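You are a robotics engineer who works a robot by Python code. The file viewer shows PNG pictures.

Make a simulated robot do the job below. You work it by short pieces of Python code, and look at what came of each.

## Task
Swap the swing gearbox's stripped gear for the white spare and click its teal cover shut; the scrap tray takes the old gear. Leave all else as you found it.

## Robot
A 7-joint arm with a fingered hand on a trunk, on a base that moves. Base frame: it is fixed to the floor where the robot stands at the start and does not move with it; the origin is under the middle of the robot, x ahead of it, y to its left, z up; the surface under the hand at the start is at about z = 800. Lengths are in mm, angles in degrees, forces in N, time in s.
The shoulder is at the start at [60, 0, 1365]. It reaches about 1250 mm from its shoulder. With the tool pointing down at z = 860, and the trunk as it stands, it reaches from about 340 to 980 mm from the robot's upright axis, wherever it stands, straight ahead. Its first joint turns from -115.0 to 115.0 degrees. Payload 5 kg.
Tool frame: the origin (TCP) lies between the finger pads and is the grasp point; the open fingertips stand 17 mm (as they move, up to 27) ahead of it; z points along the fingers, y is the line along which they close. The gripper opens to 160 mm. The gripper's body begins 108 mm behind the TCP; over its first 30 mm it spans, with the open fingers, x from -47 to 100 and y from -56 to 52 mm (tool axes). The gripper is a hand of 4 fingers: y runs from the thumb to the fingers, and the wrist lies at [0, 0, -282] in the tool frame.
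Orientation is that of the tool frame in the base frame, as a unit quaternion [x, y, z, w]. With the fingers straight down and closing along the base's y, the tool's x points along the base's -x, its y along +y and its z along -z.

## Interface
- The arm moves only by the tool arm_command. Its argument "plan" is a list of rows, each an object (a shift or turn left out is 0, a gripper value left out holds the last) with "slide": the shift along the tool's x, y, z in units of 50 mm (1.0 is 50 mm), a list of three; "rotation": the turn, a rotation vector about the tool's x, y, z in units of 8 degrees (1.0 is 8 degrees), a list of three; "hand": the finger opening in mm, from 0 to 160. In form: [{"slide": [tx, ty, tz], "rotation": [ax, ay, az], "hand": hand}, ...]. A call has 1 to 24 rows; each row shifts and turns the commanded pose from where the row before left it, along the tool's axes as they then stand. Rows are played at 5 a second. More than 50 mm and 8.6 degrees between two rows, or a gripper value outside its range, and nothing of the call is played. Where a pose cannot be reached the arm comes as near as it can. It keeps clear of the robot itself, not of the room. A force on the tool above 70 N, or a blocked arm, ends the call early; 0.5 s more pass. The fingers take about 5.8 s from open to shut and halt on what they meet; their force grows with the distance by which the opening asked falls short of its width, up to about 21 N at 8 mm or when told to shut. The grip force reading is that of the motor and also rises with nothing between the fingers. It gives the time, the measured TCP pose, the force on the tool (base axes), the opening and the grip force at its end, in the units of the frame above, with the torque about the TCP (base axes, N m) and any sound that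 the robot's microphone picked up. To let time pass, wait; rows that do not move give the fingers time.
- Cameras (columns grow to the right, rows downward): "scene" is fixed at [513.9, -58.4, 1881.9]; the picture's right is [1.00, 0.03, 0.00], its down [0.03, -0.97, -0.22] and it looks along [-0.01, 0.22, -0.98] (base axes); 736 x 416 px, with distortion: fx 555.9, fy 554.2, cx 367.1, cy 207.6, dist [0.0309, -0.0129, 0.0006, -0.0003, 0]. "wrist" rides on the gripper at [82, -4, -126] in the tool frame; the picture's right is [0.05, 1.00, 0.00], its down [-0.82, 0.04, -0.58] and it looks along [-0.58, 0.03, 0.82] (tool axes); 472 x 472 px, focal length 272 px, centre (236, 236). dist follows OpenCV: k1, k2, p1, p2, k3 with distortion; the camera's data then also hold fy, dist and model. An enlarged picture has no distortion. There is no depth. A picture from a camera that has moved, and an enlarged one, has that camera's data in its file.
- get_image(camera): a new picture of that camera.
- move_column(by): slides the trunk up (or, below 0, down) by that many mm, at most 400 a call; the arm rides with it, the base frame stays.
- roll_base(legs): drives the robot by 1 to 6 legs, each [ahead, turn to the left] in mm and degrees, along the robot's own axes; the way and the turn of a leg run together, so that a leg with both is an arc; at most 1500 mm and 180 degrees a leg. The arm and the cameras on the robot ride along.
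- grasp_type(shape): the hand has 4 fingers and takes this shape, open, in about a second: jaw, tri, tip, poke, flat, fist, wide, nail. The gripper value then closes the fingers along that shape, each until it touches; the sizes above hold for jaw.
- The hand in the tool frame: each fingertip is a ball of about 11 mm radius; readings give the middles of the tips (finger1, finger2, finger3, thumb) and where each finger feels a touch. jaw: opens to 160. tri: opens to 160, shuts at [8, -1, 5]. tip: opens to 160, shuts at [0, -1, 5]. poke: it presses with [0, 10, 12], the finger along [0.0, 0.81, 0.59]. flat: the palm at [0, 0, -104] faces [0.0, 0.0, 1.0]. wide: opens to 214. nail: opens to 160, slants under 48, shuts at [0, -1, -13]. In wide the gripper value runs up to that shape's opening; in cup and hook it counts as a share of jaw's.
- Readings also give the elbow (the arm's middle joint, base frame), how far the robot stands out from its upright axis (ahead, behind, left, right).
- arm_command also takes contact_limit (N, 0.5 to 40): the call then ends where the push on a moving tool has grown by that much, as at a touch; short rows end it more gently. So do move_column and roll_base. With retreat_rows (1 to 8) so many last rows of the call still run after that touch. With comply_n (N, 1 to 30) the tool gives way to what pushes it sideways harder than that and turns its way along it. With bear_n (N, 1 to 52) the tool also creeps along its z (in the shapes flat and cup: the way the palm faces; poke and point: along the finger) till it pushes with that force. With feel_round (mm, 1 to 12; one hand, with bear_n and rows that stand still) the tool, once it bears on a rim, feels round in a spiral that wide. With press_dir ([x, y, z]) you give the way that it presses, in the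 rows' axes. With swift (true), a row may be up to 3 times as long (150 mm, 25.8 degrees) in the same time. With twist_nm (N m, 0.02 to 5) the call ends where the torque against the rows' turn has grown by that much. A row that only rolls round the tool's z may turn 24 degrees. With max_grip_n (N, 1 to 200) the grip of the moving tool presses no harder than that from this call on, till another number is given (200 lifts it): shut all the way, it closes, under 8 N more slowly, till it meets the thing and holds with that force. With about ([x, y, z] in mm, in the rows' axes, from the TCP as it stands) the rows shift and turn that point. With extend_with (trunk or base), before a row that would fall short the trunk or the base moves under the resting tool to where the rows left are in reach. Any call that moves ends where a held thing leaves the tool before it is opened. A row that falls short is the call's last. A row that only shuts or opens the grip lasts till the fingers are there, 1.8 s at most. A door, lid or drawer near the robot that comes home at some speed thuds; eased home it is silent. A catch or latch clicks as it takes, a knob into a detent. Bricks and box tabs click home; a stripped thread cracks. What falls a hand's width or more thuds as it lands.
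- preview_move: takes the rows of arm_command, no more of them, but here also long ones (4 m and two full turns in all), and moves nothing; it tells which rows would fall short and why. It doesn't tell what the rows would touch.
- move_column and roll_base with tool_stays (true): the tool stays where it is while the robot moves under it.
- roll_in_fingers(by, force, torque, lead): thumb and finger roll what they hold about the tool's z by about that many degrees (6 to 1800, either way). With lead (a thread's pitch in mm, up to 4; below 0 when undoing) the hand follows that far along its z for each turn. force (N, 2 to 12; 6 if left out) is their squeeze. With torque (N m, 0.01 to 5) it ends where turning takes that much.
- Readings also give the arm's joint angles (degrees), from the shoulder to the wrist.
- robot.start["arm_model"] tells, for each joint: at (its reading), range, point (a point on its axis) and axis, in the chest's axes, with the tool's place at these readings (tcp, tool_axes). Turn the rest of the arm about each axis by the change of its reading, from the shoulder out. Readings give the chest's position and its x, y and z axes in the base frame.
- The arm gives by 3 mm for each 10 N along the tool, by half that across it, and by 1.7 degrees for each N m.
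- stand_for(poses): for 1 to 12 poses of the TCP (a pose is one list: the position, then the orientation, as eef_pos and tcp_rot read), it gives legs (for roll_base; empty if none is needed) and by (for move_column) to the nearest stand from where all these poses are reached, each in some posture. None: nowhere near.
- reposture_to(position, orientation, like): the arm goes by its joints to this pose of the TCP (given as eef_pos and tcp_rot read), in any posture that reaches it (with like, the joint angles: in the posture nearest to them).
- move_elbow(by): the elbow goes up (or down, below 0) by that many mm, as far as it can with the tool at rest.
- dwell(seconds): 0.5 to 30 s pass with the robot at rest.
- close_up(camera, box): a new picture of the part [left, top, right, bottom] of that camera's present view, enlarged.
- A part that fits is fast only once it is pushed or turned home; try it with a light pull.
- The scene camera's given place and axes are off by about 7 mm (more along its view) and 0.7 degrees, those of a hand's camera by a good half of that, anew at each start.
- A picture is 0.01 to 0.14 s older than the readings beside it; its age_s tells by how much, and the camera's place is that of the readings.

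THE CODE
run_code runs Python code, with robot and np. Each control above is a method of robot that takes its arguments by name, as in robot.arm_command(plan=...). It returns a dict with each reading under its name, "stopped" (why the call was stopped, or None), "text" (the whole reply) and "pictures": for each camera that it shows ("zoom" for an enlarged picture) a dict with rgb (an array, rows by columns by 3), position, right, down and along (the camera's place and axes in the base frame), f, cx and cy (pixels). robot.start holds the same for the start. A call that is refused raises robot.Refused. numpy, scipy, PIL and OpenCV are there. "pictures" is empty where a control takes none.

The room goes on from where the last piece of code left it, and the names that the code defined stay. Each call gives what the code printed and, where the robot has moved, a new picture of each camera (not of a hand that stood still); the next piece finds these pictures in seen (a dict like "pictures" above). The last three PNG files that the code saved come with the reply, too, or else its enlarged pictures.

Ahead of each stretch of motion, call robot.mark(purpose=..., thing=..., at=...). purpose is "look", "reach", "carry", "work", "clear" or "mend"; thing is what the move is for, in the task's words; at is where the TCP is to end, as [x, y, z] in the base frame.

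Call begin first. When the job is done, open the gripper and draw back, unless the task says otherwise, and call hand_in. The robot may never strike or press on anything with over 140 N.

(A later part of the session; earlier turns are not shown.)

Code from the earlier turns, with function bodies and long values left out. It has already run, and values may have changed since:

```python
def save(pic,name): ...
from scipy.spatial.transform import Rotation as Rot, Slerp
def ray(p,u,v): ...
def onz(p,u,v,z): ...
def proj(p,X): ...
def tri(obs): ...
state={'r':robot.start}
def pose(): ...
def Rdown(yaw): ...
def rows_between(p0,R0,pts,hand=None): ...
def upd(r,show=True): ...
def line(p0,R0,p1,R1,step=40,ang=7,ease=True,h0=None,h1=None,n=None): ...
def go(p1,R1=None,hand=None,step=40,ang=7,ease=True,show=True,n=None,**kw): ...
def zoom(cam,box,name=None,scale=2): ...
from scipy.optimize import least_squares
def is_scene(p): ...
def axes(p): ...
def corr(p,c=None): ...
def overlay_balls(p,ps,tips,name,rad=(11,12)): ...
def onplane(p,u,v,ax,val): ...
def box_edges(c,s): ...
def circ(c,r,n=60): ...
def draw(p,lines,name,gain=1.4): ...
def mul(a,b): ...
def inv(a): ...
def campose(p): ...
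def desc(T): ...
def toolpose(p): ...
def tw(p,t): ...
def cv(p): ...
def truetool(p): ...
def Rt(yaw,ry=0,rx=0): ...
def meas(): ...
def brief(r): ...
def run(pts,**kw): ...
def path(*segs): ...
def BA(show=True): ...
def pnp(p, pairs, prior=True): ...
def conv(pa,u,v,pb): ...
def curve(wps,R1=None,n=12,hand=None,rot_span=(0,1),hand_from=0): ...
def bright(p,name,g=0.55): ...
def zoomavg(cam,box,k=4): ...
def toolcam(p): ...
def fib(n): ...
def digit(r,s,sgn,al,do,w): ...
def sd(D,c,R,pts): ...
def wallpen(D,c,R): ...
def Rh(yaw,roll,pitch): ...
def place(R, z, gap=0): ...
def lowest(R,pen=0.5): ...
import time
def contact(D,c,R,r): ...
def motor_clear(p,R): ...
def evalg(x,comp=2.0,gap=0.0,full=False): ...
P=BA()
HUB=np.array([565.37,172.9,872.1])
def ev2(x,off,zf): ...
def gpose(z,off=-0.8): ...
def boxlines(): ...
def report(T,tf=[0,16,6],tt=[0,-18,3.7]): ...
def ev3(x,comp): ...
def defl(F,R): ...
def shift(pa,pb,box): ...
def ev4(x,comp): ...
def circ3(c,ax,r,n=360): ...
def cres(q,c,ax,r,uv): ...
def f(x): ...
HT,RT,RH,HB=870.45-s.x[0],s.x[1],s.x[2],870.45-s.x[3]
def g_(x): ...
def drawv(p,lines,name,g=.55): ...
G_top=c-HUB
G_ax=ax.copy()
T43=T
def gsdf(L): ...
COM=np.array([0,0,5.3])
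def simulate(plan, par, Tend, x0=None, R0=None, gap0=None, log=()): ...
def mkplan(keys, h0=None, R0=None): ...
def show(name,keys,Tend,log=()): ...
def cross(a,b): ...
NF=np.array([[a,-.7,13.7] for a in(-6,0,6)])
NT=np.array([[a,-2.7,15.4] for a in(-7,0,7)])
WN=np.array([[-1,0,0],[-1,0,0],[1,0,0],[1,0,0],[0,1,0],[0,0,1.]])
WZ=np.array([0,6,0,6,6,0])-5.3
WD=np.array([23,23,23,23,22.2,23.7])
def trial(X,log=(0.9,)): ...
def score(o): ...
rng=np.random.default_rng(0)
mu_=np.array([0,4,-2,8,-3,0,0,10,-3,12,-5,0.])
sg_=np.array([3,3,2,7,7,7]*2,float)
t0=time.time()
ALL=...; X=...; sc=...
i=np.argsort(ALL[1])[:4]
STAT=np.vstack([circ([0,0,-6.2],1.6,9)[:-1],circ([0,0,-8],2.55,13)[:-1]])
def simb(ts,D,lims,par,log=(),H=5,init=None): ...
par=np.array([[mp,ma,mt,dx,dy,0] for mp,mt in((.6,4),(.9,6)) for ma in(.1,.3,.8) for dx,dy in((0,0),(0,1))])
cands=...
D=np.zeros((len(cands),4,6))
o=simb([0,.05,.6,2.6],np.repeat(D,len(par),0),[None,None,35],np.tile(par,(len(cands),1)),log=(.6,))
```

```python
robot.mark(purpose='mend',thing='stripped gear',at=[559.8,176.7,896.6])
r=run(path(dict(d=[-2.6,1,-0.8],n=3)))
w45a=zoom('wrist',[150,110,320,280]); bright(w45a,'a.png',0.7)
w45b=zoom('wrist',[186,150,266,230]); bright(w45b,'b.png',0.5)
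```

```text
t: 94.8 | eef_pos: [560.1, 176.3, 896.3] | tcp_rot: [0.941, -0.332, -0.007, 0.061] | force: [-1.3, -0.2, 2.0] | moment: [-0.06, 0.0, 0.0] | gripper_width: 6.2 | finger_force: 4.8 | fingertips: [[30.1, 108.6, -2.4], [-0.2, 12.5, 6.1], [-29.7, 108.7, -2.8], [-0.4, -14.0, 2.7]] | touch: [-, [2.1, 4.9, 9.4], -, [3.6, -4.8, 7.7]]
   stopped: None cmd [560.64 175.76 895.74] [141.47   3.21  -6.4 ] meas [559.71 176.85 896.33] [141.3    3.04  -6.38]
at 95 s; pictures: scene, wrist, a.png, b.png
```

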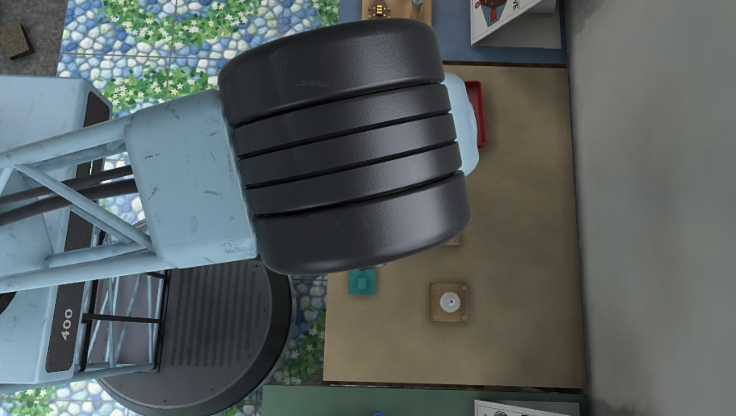

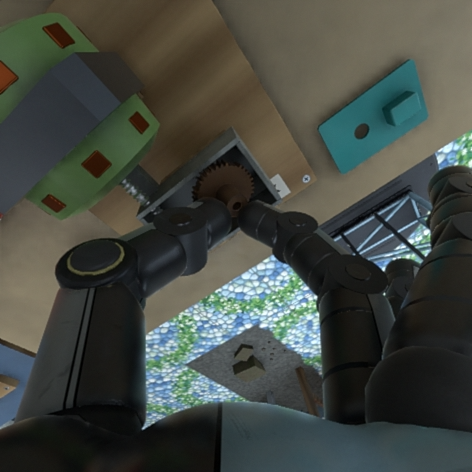

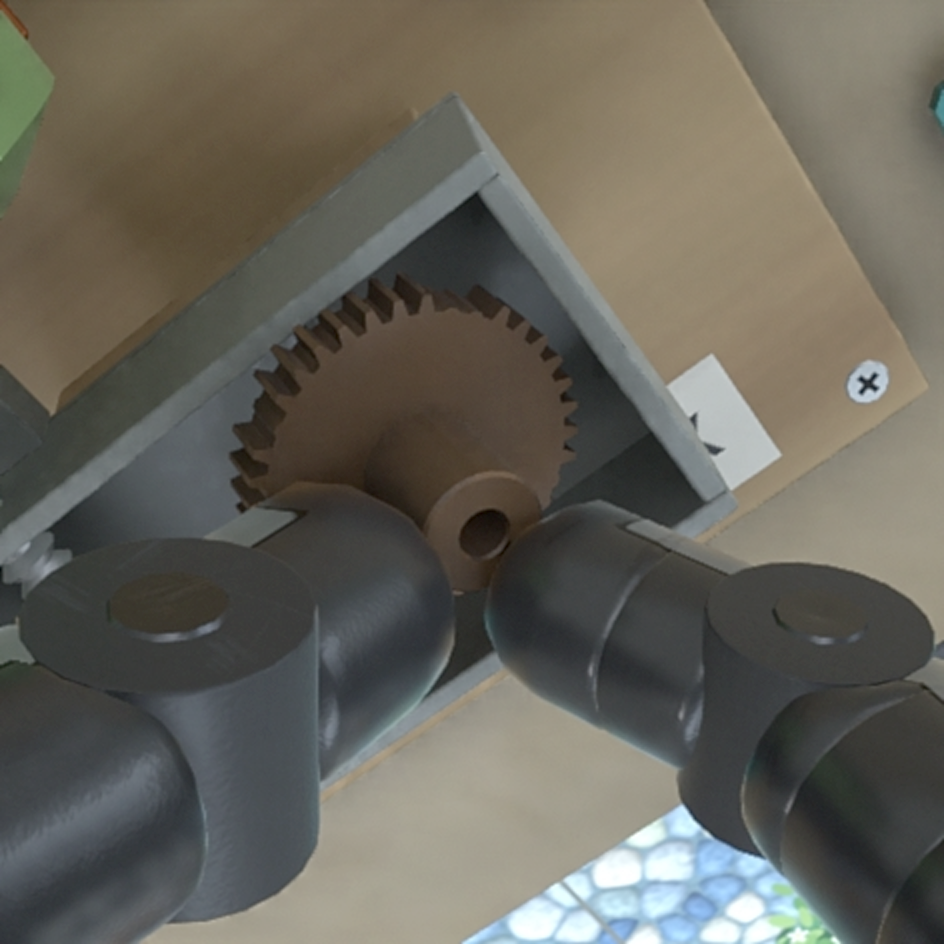

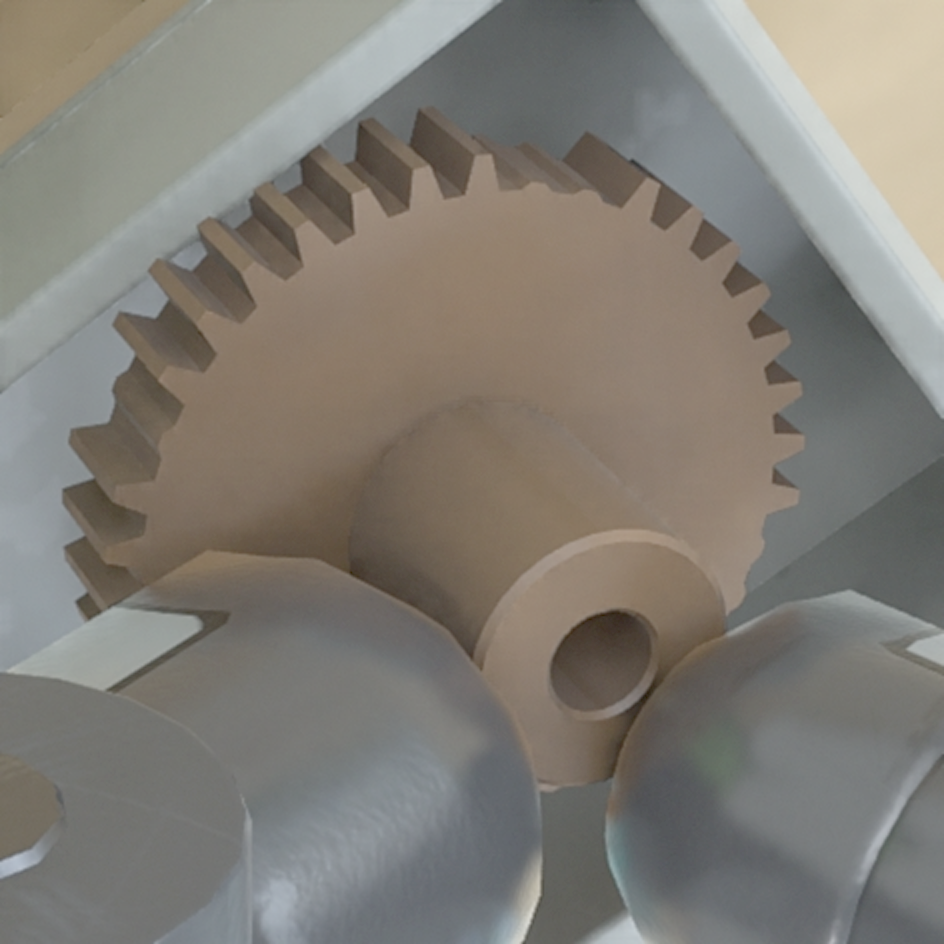

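```python
q=pnp(w45a,[(P['rim_i3'],477,192),(P['box_b3'],454,92),(P['b_s4'],867.5,382),(P['rim_i4'],706,502)])
T45=truetool(w45a); print(desc(T45))
def fitgear(p,tips,bot,base,top,ctr,x0,name='a.png'):
    q=cv(p)
    def g_(x):
        ax=np.array([x[3],x[4],1]);ax/=np.linalg.norm(ax);c=x[:3]
        return np.r_[cres(q,c-16*ax,ax,RT,tips),cres(q,c-22*ax,ax,RT,bot),cres(q,c-16*ax,ax,RH,base),cres(q,c-.3*ax,ax,RH,top),(proj(q,c)-ctr)/(p['f']/170)]
    s=least_squares(g_,x0,loss='soft_l1',f_scale=.15); print(np.round(s.fun,1))
    ax=np.r_[s.x[3:],1];ax/=np.linalg.norm(ax);c=s.x[:3]
    print('top',c-HUB,'bottom',c-22*ax-HUB,'tilt',np.degrees(np.arcsin(ax[:2])))
    B=circ3(c-22*ax,ax,RT)-HUB; print(B[B[:,0].argmax()],B[B[:,0].argmin()],B[B[:,1].argmax()],B[B[:,1].argmin()])
    drawv(p,[circ3(c-22*ax,ax,RT),circ3(c-16*ax,ax,RT),circ3(c-16*ax,ax,RH),circ3(c,ax,RH),circ3(c-22*ax,ax,2.7),circ(P['ax1'],1.6)]+boxlines()[:2],name)
    return c,ax
c,ax=fitgear(w45b,[(484,155),(421,168),(360,192),(302,227),(251,269),(206,319),(166,376),(119,495),(111,553),(652,181),(697,210),(736,249),(767,290),(790,337),(802,388),(804,441),(799,495)],
 [(426,107),(367,120),(312,149),(258,183),(205,223),(156,266),(117,319),(70,436),(63,497),(65,557),(589,132)],[(490,397),(430,415),(375,470),(349,550),(550,420)],[(625,529),(555,546),(500,600),(475,665),(700,565),(727,625),(560,786),(610,780)],[604,664],[564,171,887,-.25,-.26])
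print(T45[1].inv().apply(c-T45[0]))
```

```text
pnp [ 0.75 -0.76 -1.6   0.03  0.01  0.03] [ 0.71 -0.65 -1.09 -1.44 -0.16  0.64  0.72  1.43]
(array([560.21, 175.91, 897.3 ]), array([141.29,   2.99,  -6.48]))
[-0.  -0.  -0.1 -0.1 -0.2 -0.3 -0.2 -0.3 -0.3 -0.  -0.1 -0.2 -0.1  0.1  0.1  0.   0.   0.4  0.4  0.  -0.1 -0.   0.3  0.4  0.4  0.3  0.2  0.1  0.2  0.1 -0.2
 -0.1 -0.1  0.1  0.4  0.2 -0.  -0.3 -0.   0.   0.1  0.   0. ]
top [-0.81 -3.01 16.64] bottom [ 4.09  2.2  -4.17] tilt [-12.87 -13.71]
[23.53  1.01  0.12] [-15.36   3.22  -8.49] [ 3.09 21.58  0.45] [  5.26 -17.18  -8.75]
[6.9  0.9  8.95]
at 95 s; pictures: a.png
```

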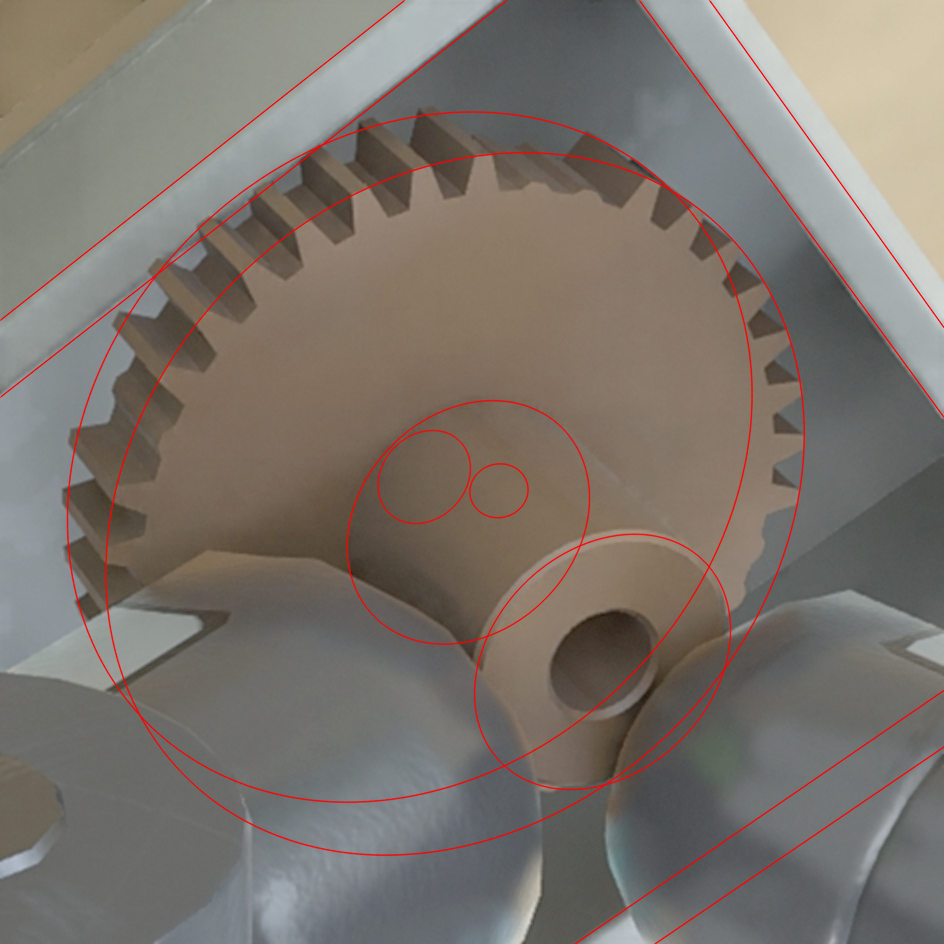

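```python
STAT=np.vstack([circ([0,0,-6.2],1.6,9)[:-1],circ([0,0,-8],2.55,9)[:-1],[[23,y,0] for y in np.arange(-13,18,3.)]])
G_ax2=ax.copy(); foot=np.array([3.7,2.2,-4.3]); init45=(foot+22*G_ax2,G_ax2,T45[0]-HUB+[-.3,.4,-.4],T45[1],25.5)
par=np.array([[mp,ma,mt,0,0,0] for mp,mt in((.65,4),(.9,5)) for ma in(.2,.4,.8)])
def trial(X,log=(0.8,),Te=1.4):
    n=len(X);D=np.zeros((n,5,6));D[:,2]=X[:,:6];D[:,3]=X[:,6:12];D[:,4]=X[:,6:12]
    o=simb([0,.05,.4,.8,Te],np.repeat(D,len(par),0),[None,None,None,42],np.tile(par,(n,1)),log,init=init45);return [a.reshape(n,len(par),-1) for a in o]
def score(o):
    a,b=o;return (np.maximum(0,8-b[...,0])+np.maximum(0,-5-b[...,2])+.5*np.maximum(0,8-a[...,0])+.2*np.maximum(0,a[...,6]-8))
o=trial(np.zeros((1,12)));print(np.round(np.hstack([a[0][:,:7] for a in o]),1))
mu_=np.array([-1,0,.5,0,-5,0,4,0,.5,0,-10,0.]);sg_=np.array([2.5,2.5,1.3,7,7,8]*2,float)
t0=time.time();X=mu_+sg_*rng.standard_normal((60,12));ALL=[X,score(trial(X)).mean(1)]
for it in range(4):
    i=np.argsort(ALL[1])[:10];El=ALL[0][i];X=El[:7].mean(0)+(El.std(0)*.9+sg_*.15)*rng.standard_normal((50,12))
    sc=score(trial(X)).mean(1);ALL=[np.vstack([ALL[0],X]),np.r_[ALL[1],sc]];print(round(time.time()-t0),np.sort(sc)[:5])
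i=np.argsort(ALL[1])[:4];print(ALL[0][i]);o=trial(ALL[0][i[:2]],log=(.4,.6,.8))
for j in range(2): print(np.round(np.hstack([a[j][:,:7] for a in o]),0))
```

```text
[[  4.1   1.4  -4.5 -12.9 -13.5  24.1   3.1  -0.1   0.2 -11.4   5.9  -7.3  40.3   0. ]
 [  4.1   1.5  -4.4 -12.9 -13.7  24.1   3.2   1.4   0.5  -6.4  -1.5   0.4  40.3   0. ]
 [  4.1   1.6  -4.4 -12.9 -13.9  24.2   3.1   2.5   0.9  -5.7  -6.7   1.4  40.4   0. ]
 [  3.8   2.   -4.4 -12.6 -13.   25.5   2.1  -0.1   0.3  -9.9   4.  -19.1  41.7   0. ]
 [  3.7   2.1  -4.4 -12.6 -13.2  25.5   2.2  -0.2   0.3 -11.    5.4 -10.6  41.6   0. ]
 [  3.7   2.2  -4.4 -12.6 -13.2  25.5   2.3  -0.2   0.1 -10.1  12.6  -5.8  41.6   0. ]]
30 [2.03 3.44 4.02 4.37 4.47]
45 [0.23 0.77 0.82 1.46 1.67]
60 [0.26 0.73 0.76 1.12 1.13]
76 [0.1  0.19 0.41 0.74 0.91]
[[ -0.4    1.51  -1.05  11.82  -5.39  -8.84   3.74   4.14   2.12  11.79 -27.73   7.97]
 [ -3.34   0.98   0.44  13.01  -5.37 -10.42   7.09   4.09   1.72  10.68 -29.     6.67]
 [ -1.91   4.92  -0.95   4.52  -3.99 -12.93   5.01   4.65   0.28   8.34 -22.89  24.92]
 [ -4.12   1.9    1.76   9.72  -2.3   -6.26   2.57   4.12   1.13   7.16 -32.17   0.31]]
[[  5.  -1.  -4. -19.  -5.  22.  10.   7.  -0.  -4. -15.  -0.  21.  12.  17.   0.  -2. -14.  -0.  21.   0.  17.   0.  -2. -14.   0.  37.   0.]
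 [  5.  -1.  -4. -19.  -5.  22.  10.   6.  -1.  -4. -15.  -0.  21.  12.  17.   0.  -2. -14.   0.  21.   0.  17.   0.  -2. -14.  -0.  37.   0.]
 [  5.  -1.  -4. -19.  -5.  22.  10.   5.  -0.  -5. -14.  -0.  21.  14.  14.   1.  -2. -14.  -0.  21.   5.  16.   1.  -2. -14.  -0.  37.   0.]
 [  5.  -0.  -4. -22.  -6.  23.   9.   6.   1.  -4. -15.   0.  21.  12.  15.   4.  -2. -14.   0.  21.   3.  18.   7.  -1. -15.   0.  37.   0.]
 [  4.  -0.  -4. -20.  -6.  23.   9.   5.   1.  -5. -14.   0.  21.  13.  12.   3.  -3. -14.   0.  21.   9.  16.   4.  -2. -14.  -0.  37.   0.]
 [  4.  -0.  -4. -20.  -6.  23.   9.   5.   1.  -5. -14.   0.  21.  13.  11.   2.  -3. -14.   0.  21.  10.  14.   3.  -2. -14.   0.  37.   0.]]
[[  4.  -2.  -4. -26.  -5.  21.   5.   7.  -2.  -4. -15.  -2.  21.  11.  20.  -3.  -1. -14.   0.  21.   0.  21.  -6.  -1. -30.  -0.  37.   0.]
 [  4.  -2.  -4. -25.  -6.  21.   5.   5.  -2.  -5. -14.  -2.  21.  14.  19.  -2.  -1. -13.  -0.  21.   0.  20.  -3.  -1. -16.  -0.  37.   0.]
 [  4.  -2.  -4. -25.  -6.  21.   5.   5.  -1.  -5. -14.  -2.  21.  14.  18.  -2.  -1. -10.  -0.  21.   3.  19.  -3.  -1. -15.  -0.  37.   0.]
 [  5.  -1.  -2. -32.  -7.  22.   4.   7.   0.  -4. -15.  -2.  21.  11.  20.   2.  -1. -16.  -0.  21.   1.  22.   0.  -1. -40.  -0.  37.   0.]
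 [  4.  -1.  -3. -27.  -6.  22.   4.   5.  -0.  -5. -14.  -1.  21.  13.  18.   1.  -1. -15.   0.  21.   7.  20.   2.  -1. -16.  -0.  37.   0.]
 [  4.  -1.  -4. -27.  -6.  22.   4.   5.  -0.  -5. -14.  -0.  21.  13.  14.   1.  -2. -14.   0.  21.  14.  18.   1.  -1. -14.   0.  37.   0.]]
at 95 s; pictures: none, as the robot has not moved
```

```python
par=np.array([[mp,ma,mt,0,0,0] for mp,mt in((.7,3),(.8,6),(1.0,4)) for ma in(.25,.7)])
def trial1(X,log=(.3,)):
    n=len(X);D=np.zeros((n,4,6));D[:,2]=X;D[:,3]=X
    o=simb([0,.05,.55,.7],np.repeat(D,len(par),0),[None]*3,np.tile(par,(n,1)),log,init=init45);return [a.reshape(n,len(par),-1) for a in o]
def score1(o,X):
    a=o[-1];return (np.maximum(0,7.5-a[...,0])+.8*np.maximum(0,24-a[...,5])+.3*np.maximum(0,a[...,6]-6)+.3*np.maximum(0,abs(a[...,1])-3)).mean(1)+.02*np.linalg.norm(X[:,3:],axis=1)
mu_=np.array([0,1,.7,3,-10,-5.]);sg_=np.array([2,2,1,7,7,10.])
t0=time.time();X=mu_+sg_*rng.standard_normal((80,6));ALL=[X,score1(trial1(X),X)]
for it in range(6):
    i=np.argsort(ALL[1])[:10];El=ALL[0][i];X=El[:7].mean(0)+(El.std(0)*.9+sg_*.15)*rng.standard_normal((50,6))
    sc=score1(trial1(X),X);ALL=[np.vstack([ALL[0],X]),np.r_[ALL[1],sc]];print(round(time.time()-t0),np.sort(sc)[:5])
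i=np.argsort(ALL[1])[:5];print(ALL[0][i]);o=trial1(ALL[0][i[:3]])
for j in range(3): print(np.round(np.hstack([a[j][:,:7] for a in o]),1))
```

```text
20 [3.01 3.07 3.22 3.26 3.31]
27 [2.87 3.01 3.18 3.2  3.22]
34 [2.91 2.99 3.03 3.09 3.11]
41 [2.88 2.99 2.99 3.   3.01]
48 [2.88 2.96 2.96 2.97 2.98]
55 [2.79 2.84 2.88 2.9  2.91]
[[ 0.77  5.83  0.76  0.62 -1.94 -6.95]
 [ 0.49  3.74  0.36  0.48 -3.15 -4.2 ]
 [ 0.67  3.75  0.66 -3.44 -7.24 -6.22]
 [ 0.5   3.58  0.3   1.46 -3.33 -5.72]
 [ 0.23  3.52  0.18  0.2  -5.82 -5.48]]
[[  4.2   1.8  -4.6 -13.5  -7.4  24.4   2.9   4.5   3.2  -4.5 -13.9  -4.3  23.2   3.6]
 [  4.2   1.7  -4.6 -13.6  -7.2  24.4   3.    4.2   2.   -4.7 -14.   -2.3  22.    4.6]
 [  5.    2.5  -3.9 -16.5  -8.2  25.1   2.4   6.6   1.9  -3.2 -20.7  -0.3  24.4   2.5]
 [  4.2   1.9  -4.5 -13.8  -6.8  25.2   2.2   4.5   3.4  -4.5 -13.9  -4.2  24.2   2.6]
 [  5.1   2.6  -3.7 -17.   -8.5  25.3   2.2   6.8   2.9  -2.8 -21.7  -2.7  24.7   2.4]
 [  4.2   2.2  -4.4 -14.2  -7.6  25.4   2.    5.    3.   -4.2 -15.9  -2.7  24.8   2. ]]
[[  4.1   1.5  -4.6 -13.5  -8.8  24.7   2.8   4.2   2.2  -4.6 -13.7  -6.1  24.    3.8]
 [  4.1   1.7  -4.5 -13.6  -9.   24.8   2.7   4.2   1.7  -4.7 -13.7  -5.   23.9   4. ]
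 [  4.4   2.2  -4.1 -15.  -10.2  25.3   2.6   5.7   1.9  -3.7 -18.5  -4.8  24.7   3.1]
 [  4.1   1.7  -4.5 -13.9  -8.7  25.2   2.4   4.2   2.   -4.7 -13.8  -4.6  24.8   3.2]
 [  4.5   2.4  -4.  -15.3 -10.7  25.4   2.4   6.    2.5  -3.2 -19.9  -6.5  24.9   3.1]
 [  4.1   1.7  -4.5 -14.2  -8.9  25.3   2.2   4.3   2.4  -4.5 -14.3  -5.8  25.1   2.8]]
[[  4.2   1.9  -4.4 -13.7 -10.   24.6   2.7   4.2   2.2  -4.6 -13.5  -6.9  23.6   3.6]
 [  4.1   1.7  -4.5 -13.5  -9.5  24.6   2.7   4.2   1.7  -4.6 -13.6  -6.2  23.    4.1]
 [  4.6   2.4  -4.  -15.4 -10.6  25.2   2.3   6.2   2.1  -3.2 -20.1  -5.8  24.6   2.6]
 [  4.2   1.8  -4.5 -14.   -9.   25.2   2.1   4.3   2.7  -4.4 -13.9  -7.2  24.6   2.7]
 [  4.9   2.2  -3.9 -16.3 -10.2  25.3   2.2   6.4   2.3  -2.9 -20.7  -6.4  24.8   2.6]
 [  4.2   1.9  -4.4 -14.2  -9.4  25.4   1.9   4.7   2.3  -4.2 -15.8  -6.1  24.9   2.3]]
at 95 s; pictures: none, as the robot has not moved
```

```python
def nudge(d,rv=(0,0,0),piv=(0,0,5),base=None):
    p,R=base if base is not None else state['cmd'];Q=Rot.from_rotvec(rv,degrees=True);pv=R.apply(piv)
    return dict(p=p+pv+np.array(d,float)-Q.apply(pv),R=Q*R)
robot.mark(purpose='mend',thing='stripped gear',at=[560.3,179.5,897.4])
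r=run(path(dict(**nudge([0.1,3.3,0.2],[0,-6,-6]),n=3)))
w46a=zoom('wrist',[150,110,320,280]); bright(w46a,'a.png',0.7)
w46b=zoom('wrist',[186,150,266,230]); bright(w46b,'b.png',0.5)
```

```text
t: 95.9 | eef_pos: [560.4, 179.9, 896.4] | tcp_rot: [0.922, -0.383, 0.036, 0.042] | force: [-1.8, 0.5, 2.6] | moment: [-0.01, 0.01, -0.02] | gripper_width: 6.0 | finger_force: 5.2 | fingertips: [[30.6, 111.7, -4.7], [-0.2, 12.5, 6.1], [-29.4, 112.5, -5.1], [-0.4, -14.0, 2.7]] | touch: [-, [3.3, 5.7, 9.3], -, [2.7, -4.9, 8.4]]
   stopped: None cmd [560.27 179.06 895.94] [134.84  -2.1   -6.34] meas [560.33 179.78 896.52] [134.79  -1.97  -6.06]
at 96 s; pictures: scene, wrist, a.png, b.png
```

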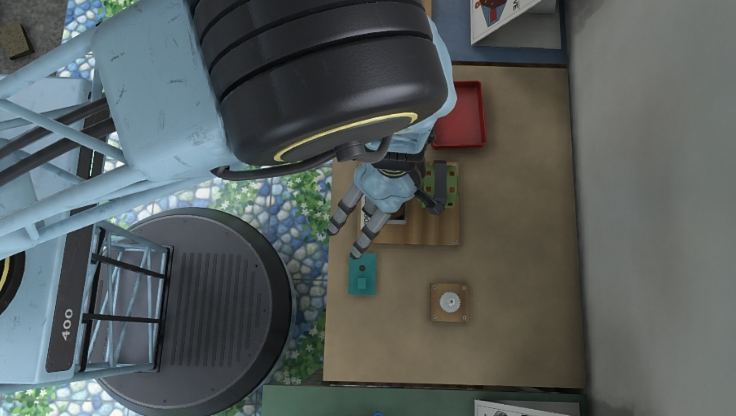

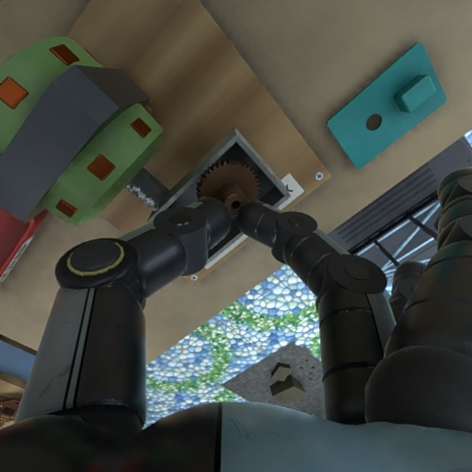

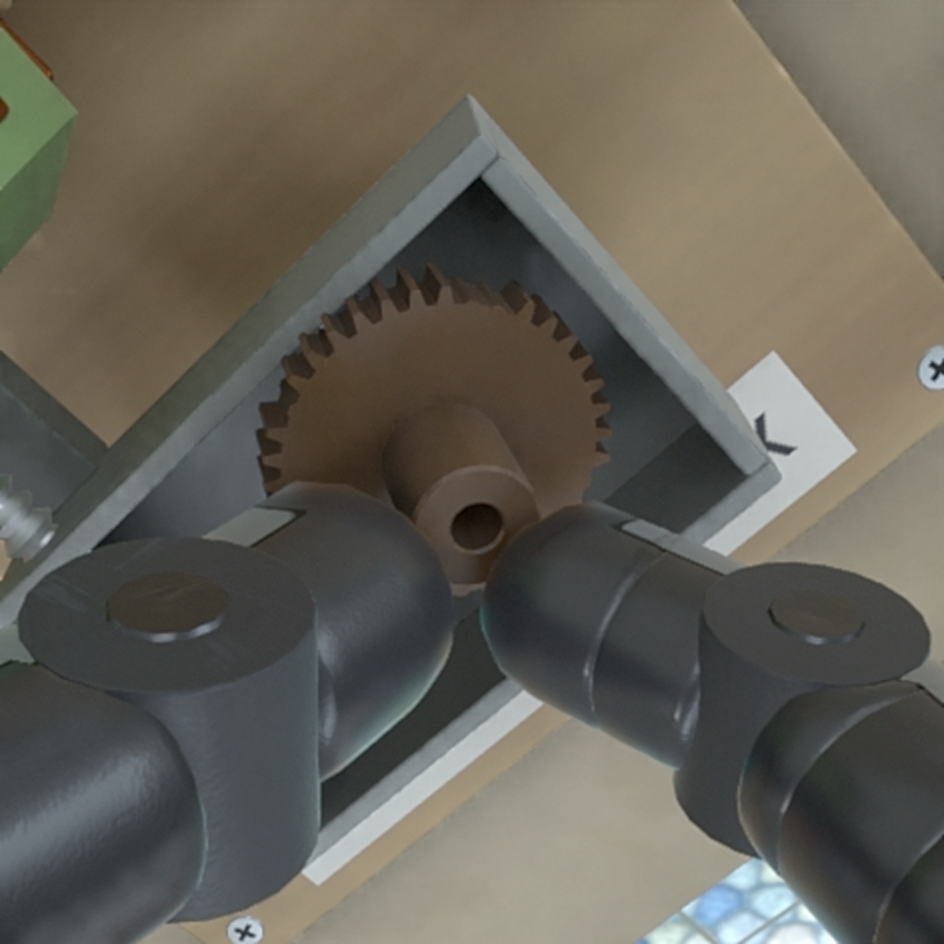

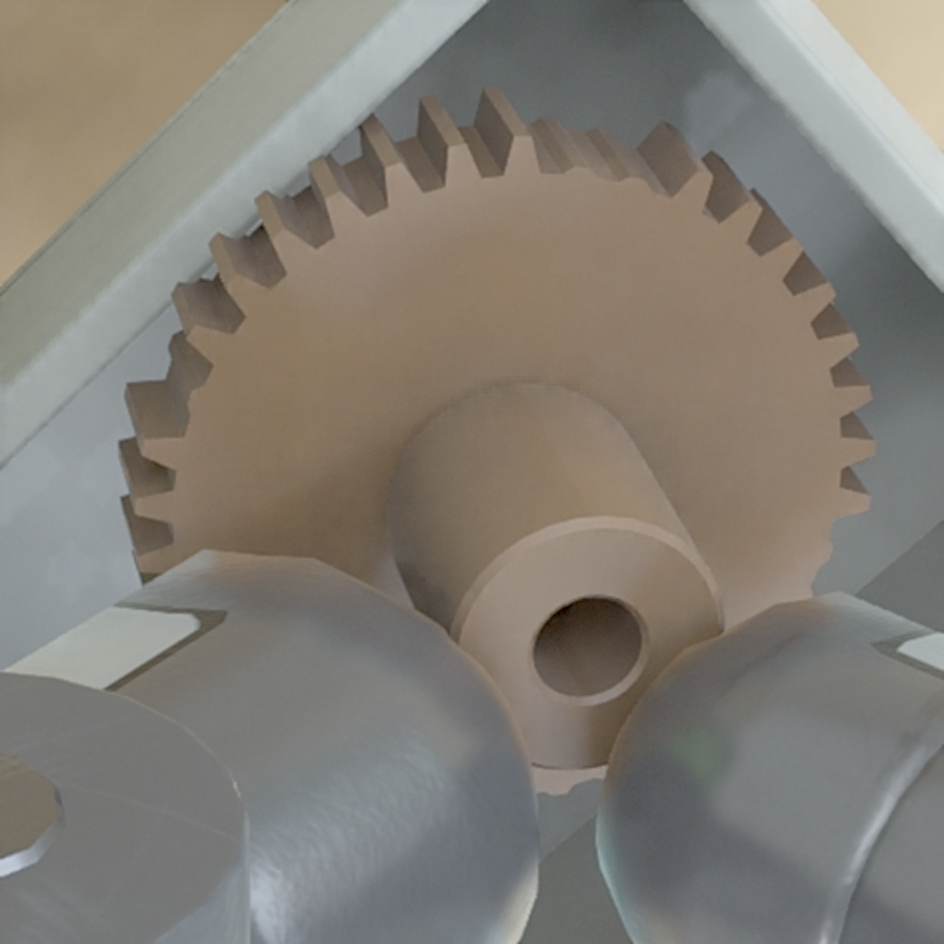

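```python
q=pnp(w46a,[(P['rim_i3'],481,176),(P['box_b3'],470,92),(P['b_s4'],938,368),(P['rim_i4'],749,476),(P['b_s1'],245,932)])
T46=truetool(w46a); print(desc(T46))
c,ax=fitgear(w46b,[(523,138),(458,146),(396,165),(338,195),(284,236),(236,285),(196,339),(143,449),(136,507),(706,173),(754,205),(797,245),(831,292),(856,341),(869,394),(874,448),(869,503)],
 [(492,89),(428,97),(367,119),(316,161),(263,198),(214,241),(176,289),(125,391),(120,446),(122,503),(668,124)],[(530,382),(460,398),(410,445),(388,520),(600,402)],[(600,517),(530,534),(480,578),(452,635),(690,560),(722,620),(550,768),(595,767)],[591,649],[564,174,887,-.25,-.1])
print(T46[1].inv().apply(c-T46[0]))
```

```text
pnp [-0.14  0.51 -0.36  0.01  0.08 -0.01] [ 0.22 -1.43 -2.21  1.62  1.9  -0.02  0.2   0.89  0.38 -1.04]
(array([560.05, 179.8 , 897.2 ]), array([134.86,  -1.95,  -6.13]))
[-0.   0.   0.  -0.1 -0.2 -0.3 -0.3  0.1  0.1  0.  -0.1 -0.1 -0.1 -0.  -0.   0.   0.   0.4  0.4  0.3 -0.5 -0.5 -0.3 -0.1  0.3  0.1  0.1  0.2  0.   0.1 -0.1
 -0.1  0.1  0.1  0.2  0.   0.  -0.4 -0.1  0.   0.  -0.1  0. ]
top [-0.1   0.73 15.85] bottom [ 4.41  2.3  -5.62] tilt [-11.83  -4.1 ]
[23.93  2.13 -1.53] [-15.11   2.65  -9.7 ] [ 4.2  22.2  -4.21] [  4.79 -17.59  -7.  ]
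[ 7.09  0.17 10.03]
at 96 s; pictures: a.png
```

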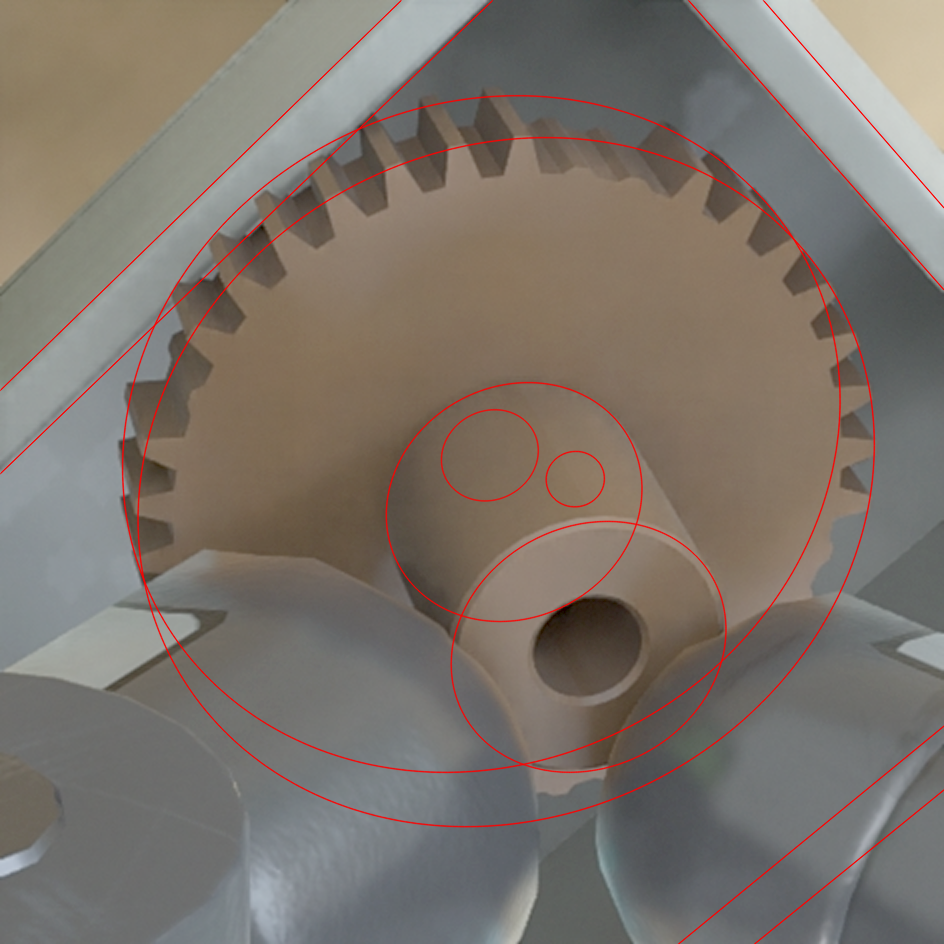

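```python
r=run(path(dict(**nudge([-2.4,0,-0.5],[0,-4,-4]),n=3)))
w47a=zoom('wrist',[150,110,320,280]); bright(w47a,'a.png',0.7)
w47b=zoom('wrist',[186,150,266,230]); bright(w47b,'b.png',0.5)
```

```text
t: 97.0 | eef_pos: [558.3, 180.7, 896.2] | tcp_rot: [0.907, -0.415, 0.068, 0.032] | force: [-0.7, 0.1, 3.3] | moment: [0.01, 0.01, -0.01] | gripper_width: 5.6 | finger_force: 4.9 | fingertips: [[30.6, 111.7, -4.7], [0.1, 11.8, 6.1], [-29.9, 112.0, -4.9], [-0.4, -14.0, 2.7]] | touch: [-, [3.6, 5.0, 9.8], -, [4.6, -5.3, 8.3]]
   stopped: None cmd [557.57 179.08 895.42] [130.41  -5.62  -6.64] meas [557.2  179.69 896.22] [130.46  -5.48  -6.61]
at 97 s; pictures: scene, wrist, a.png, b.png
```

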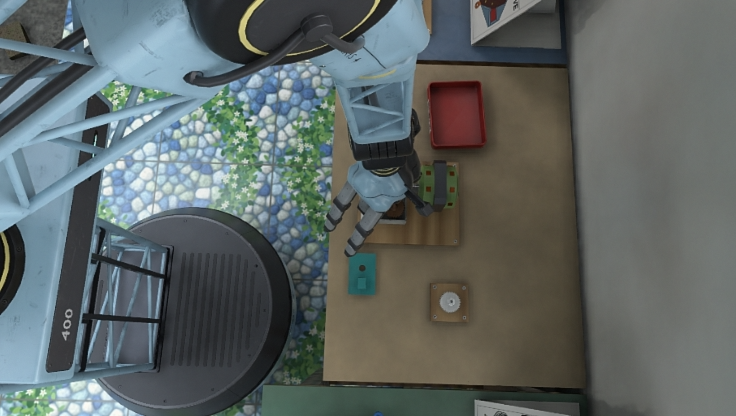

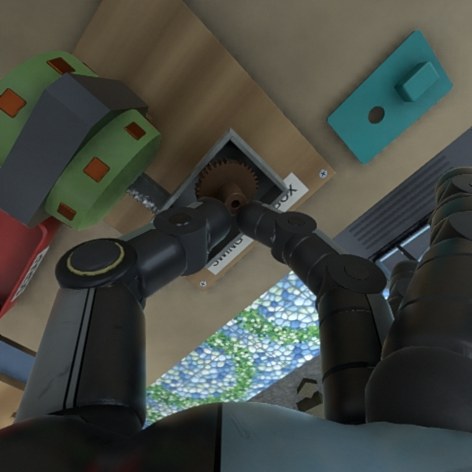

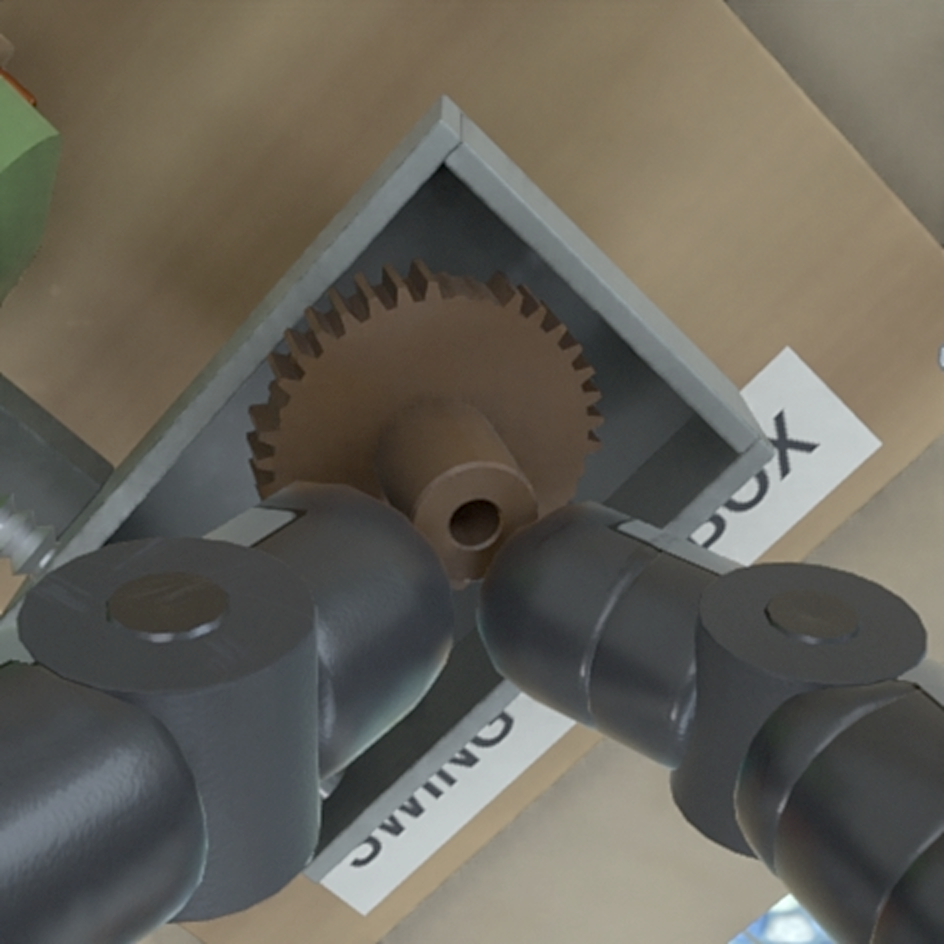

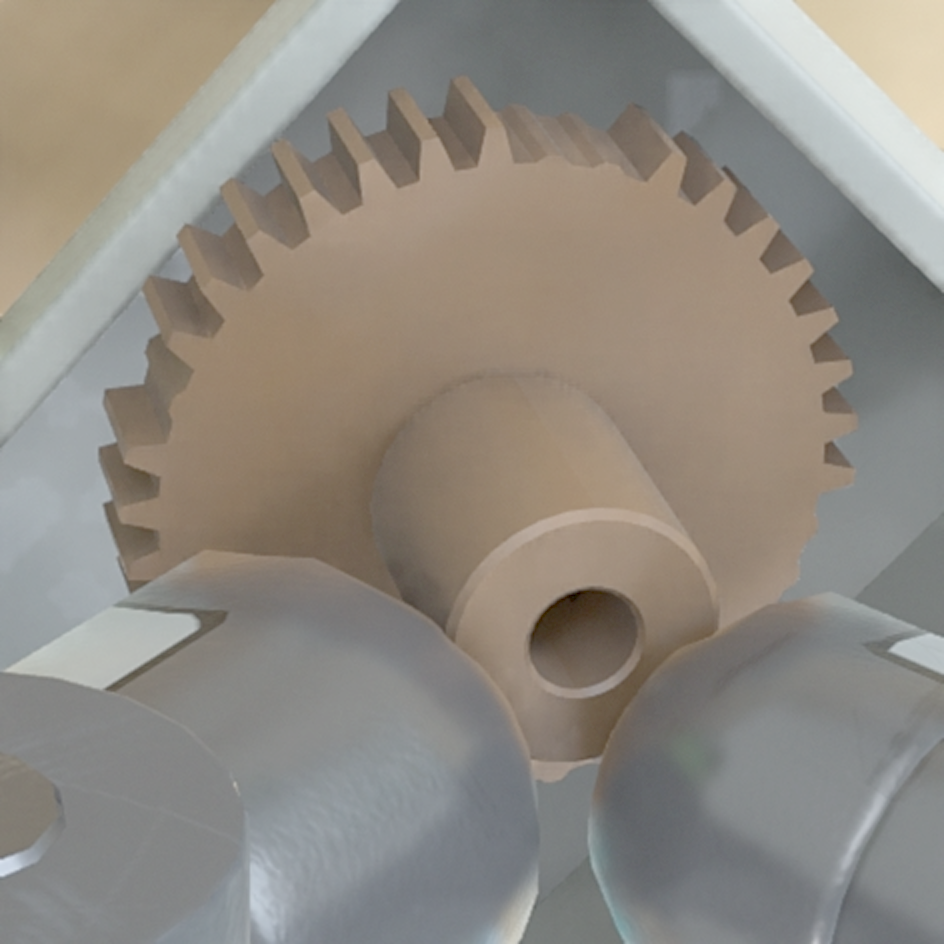

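```python
q=pnp(w47a,[(P['rim_i3'],444,162),(P['rim_i4'],742,456),(P['b_s4'],*conv(seen['wrist'],323.3,173.8,w47a)),(P['b_s1'],*conv(seen['wrist'],203.5,284,w47a))])
T47=truetool(w47a); print(desc(T47))
c,ax=fitgear(w47b,[(495,123),(431,138),(369,162),(310,196),(257,240),(210,292),(172,348),(121,460),(120,516),(681,154),(731,183),(774,221),(809,266),(835,314),(851,367),(857,421),(854,475)],
 [(459,77),(397,91),(336,113),(279,146),(225,185),(182,230),(146,284),(104,397),(100,454),(105,510),(636,104)],[(515,373),(445,390),(395,437),(371,510),(585,393)],[(600,508),(525,527),(475,572),(446,632),(685,550),(718,612),(545,762),(590,760)],[586,642],[562,174,887,-.33,-.1])
print(T47[1].inv().apply(c-T47[0]))
```

```text
pnp [-1.36  0.26  0.12  0.   -0.08  0.02] [-0.27  0.74 -0.14 -0.55  0.65  0.11 -0.96 -0.39]
(array([557.03, 179.96, 896.23]), array([130.36,  -5.45,  -6.58]))
[ 0.1 -0.  -0.2 -0.3 -0.4 -0.5 -0.5  0.1 -0.  -0.  -0.  -0.1 -0.1 -0.  -0.   0.   0.   0.3  0.2  0.2  0.1  0.2  0.2  0.1  0.1 -0.  -0.1  0.1 -0.1 -0.1 -0.2
 -0.1  0.   0.1  0.2  0.1  0.  -0.3 -0.   0.   0.1 -0.1  0. ]
top [-2.22  0.1  16.45] bottom [ 4.68  1.52 -4.39] tilt [-18.26  -3.7 ]
[23.62  0.99  1.83] [-14.27   1.86 -10.63] [ 4.36 21.42 -3.14] [  5.16 -18.39  -5.59]
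[ 8.03 -0.13  8.97]
at 97 s; pictures: a.png
```

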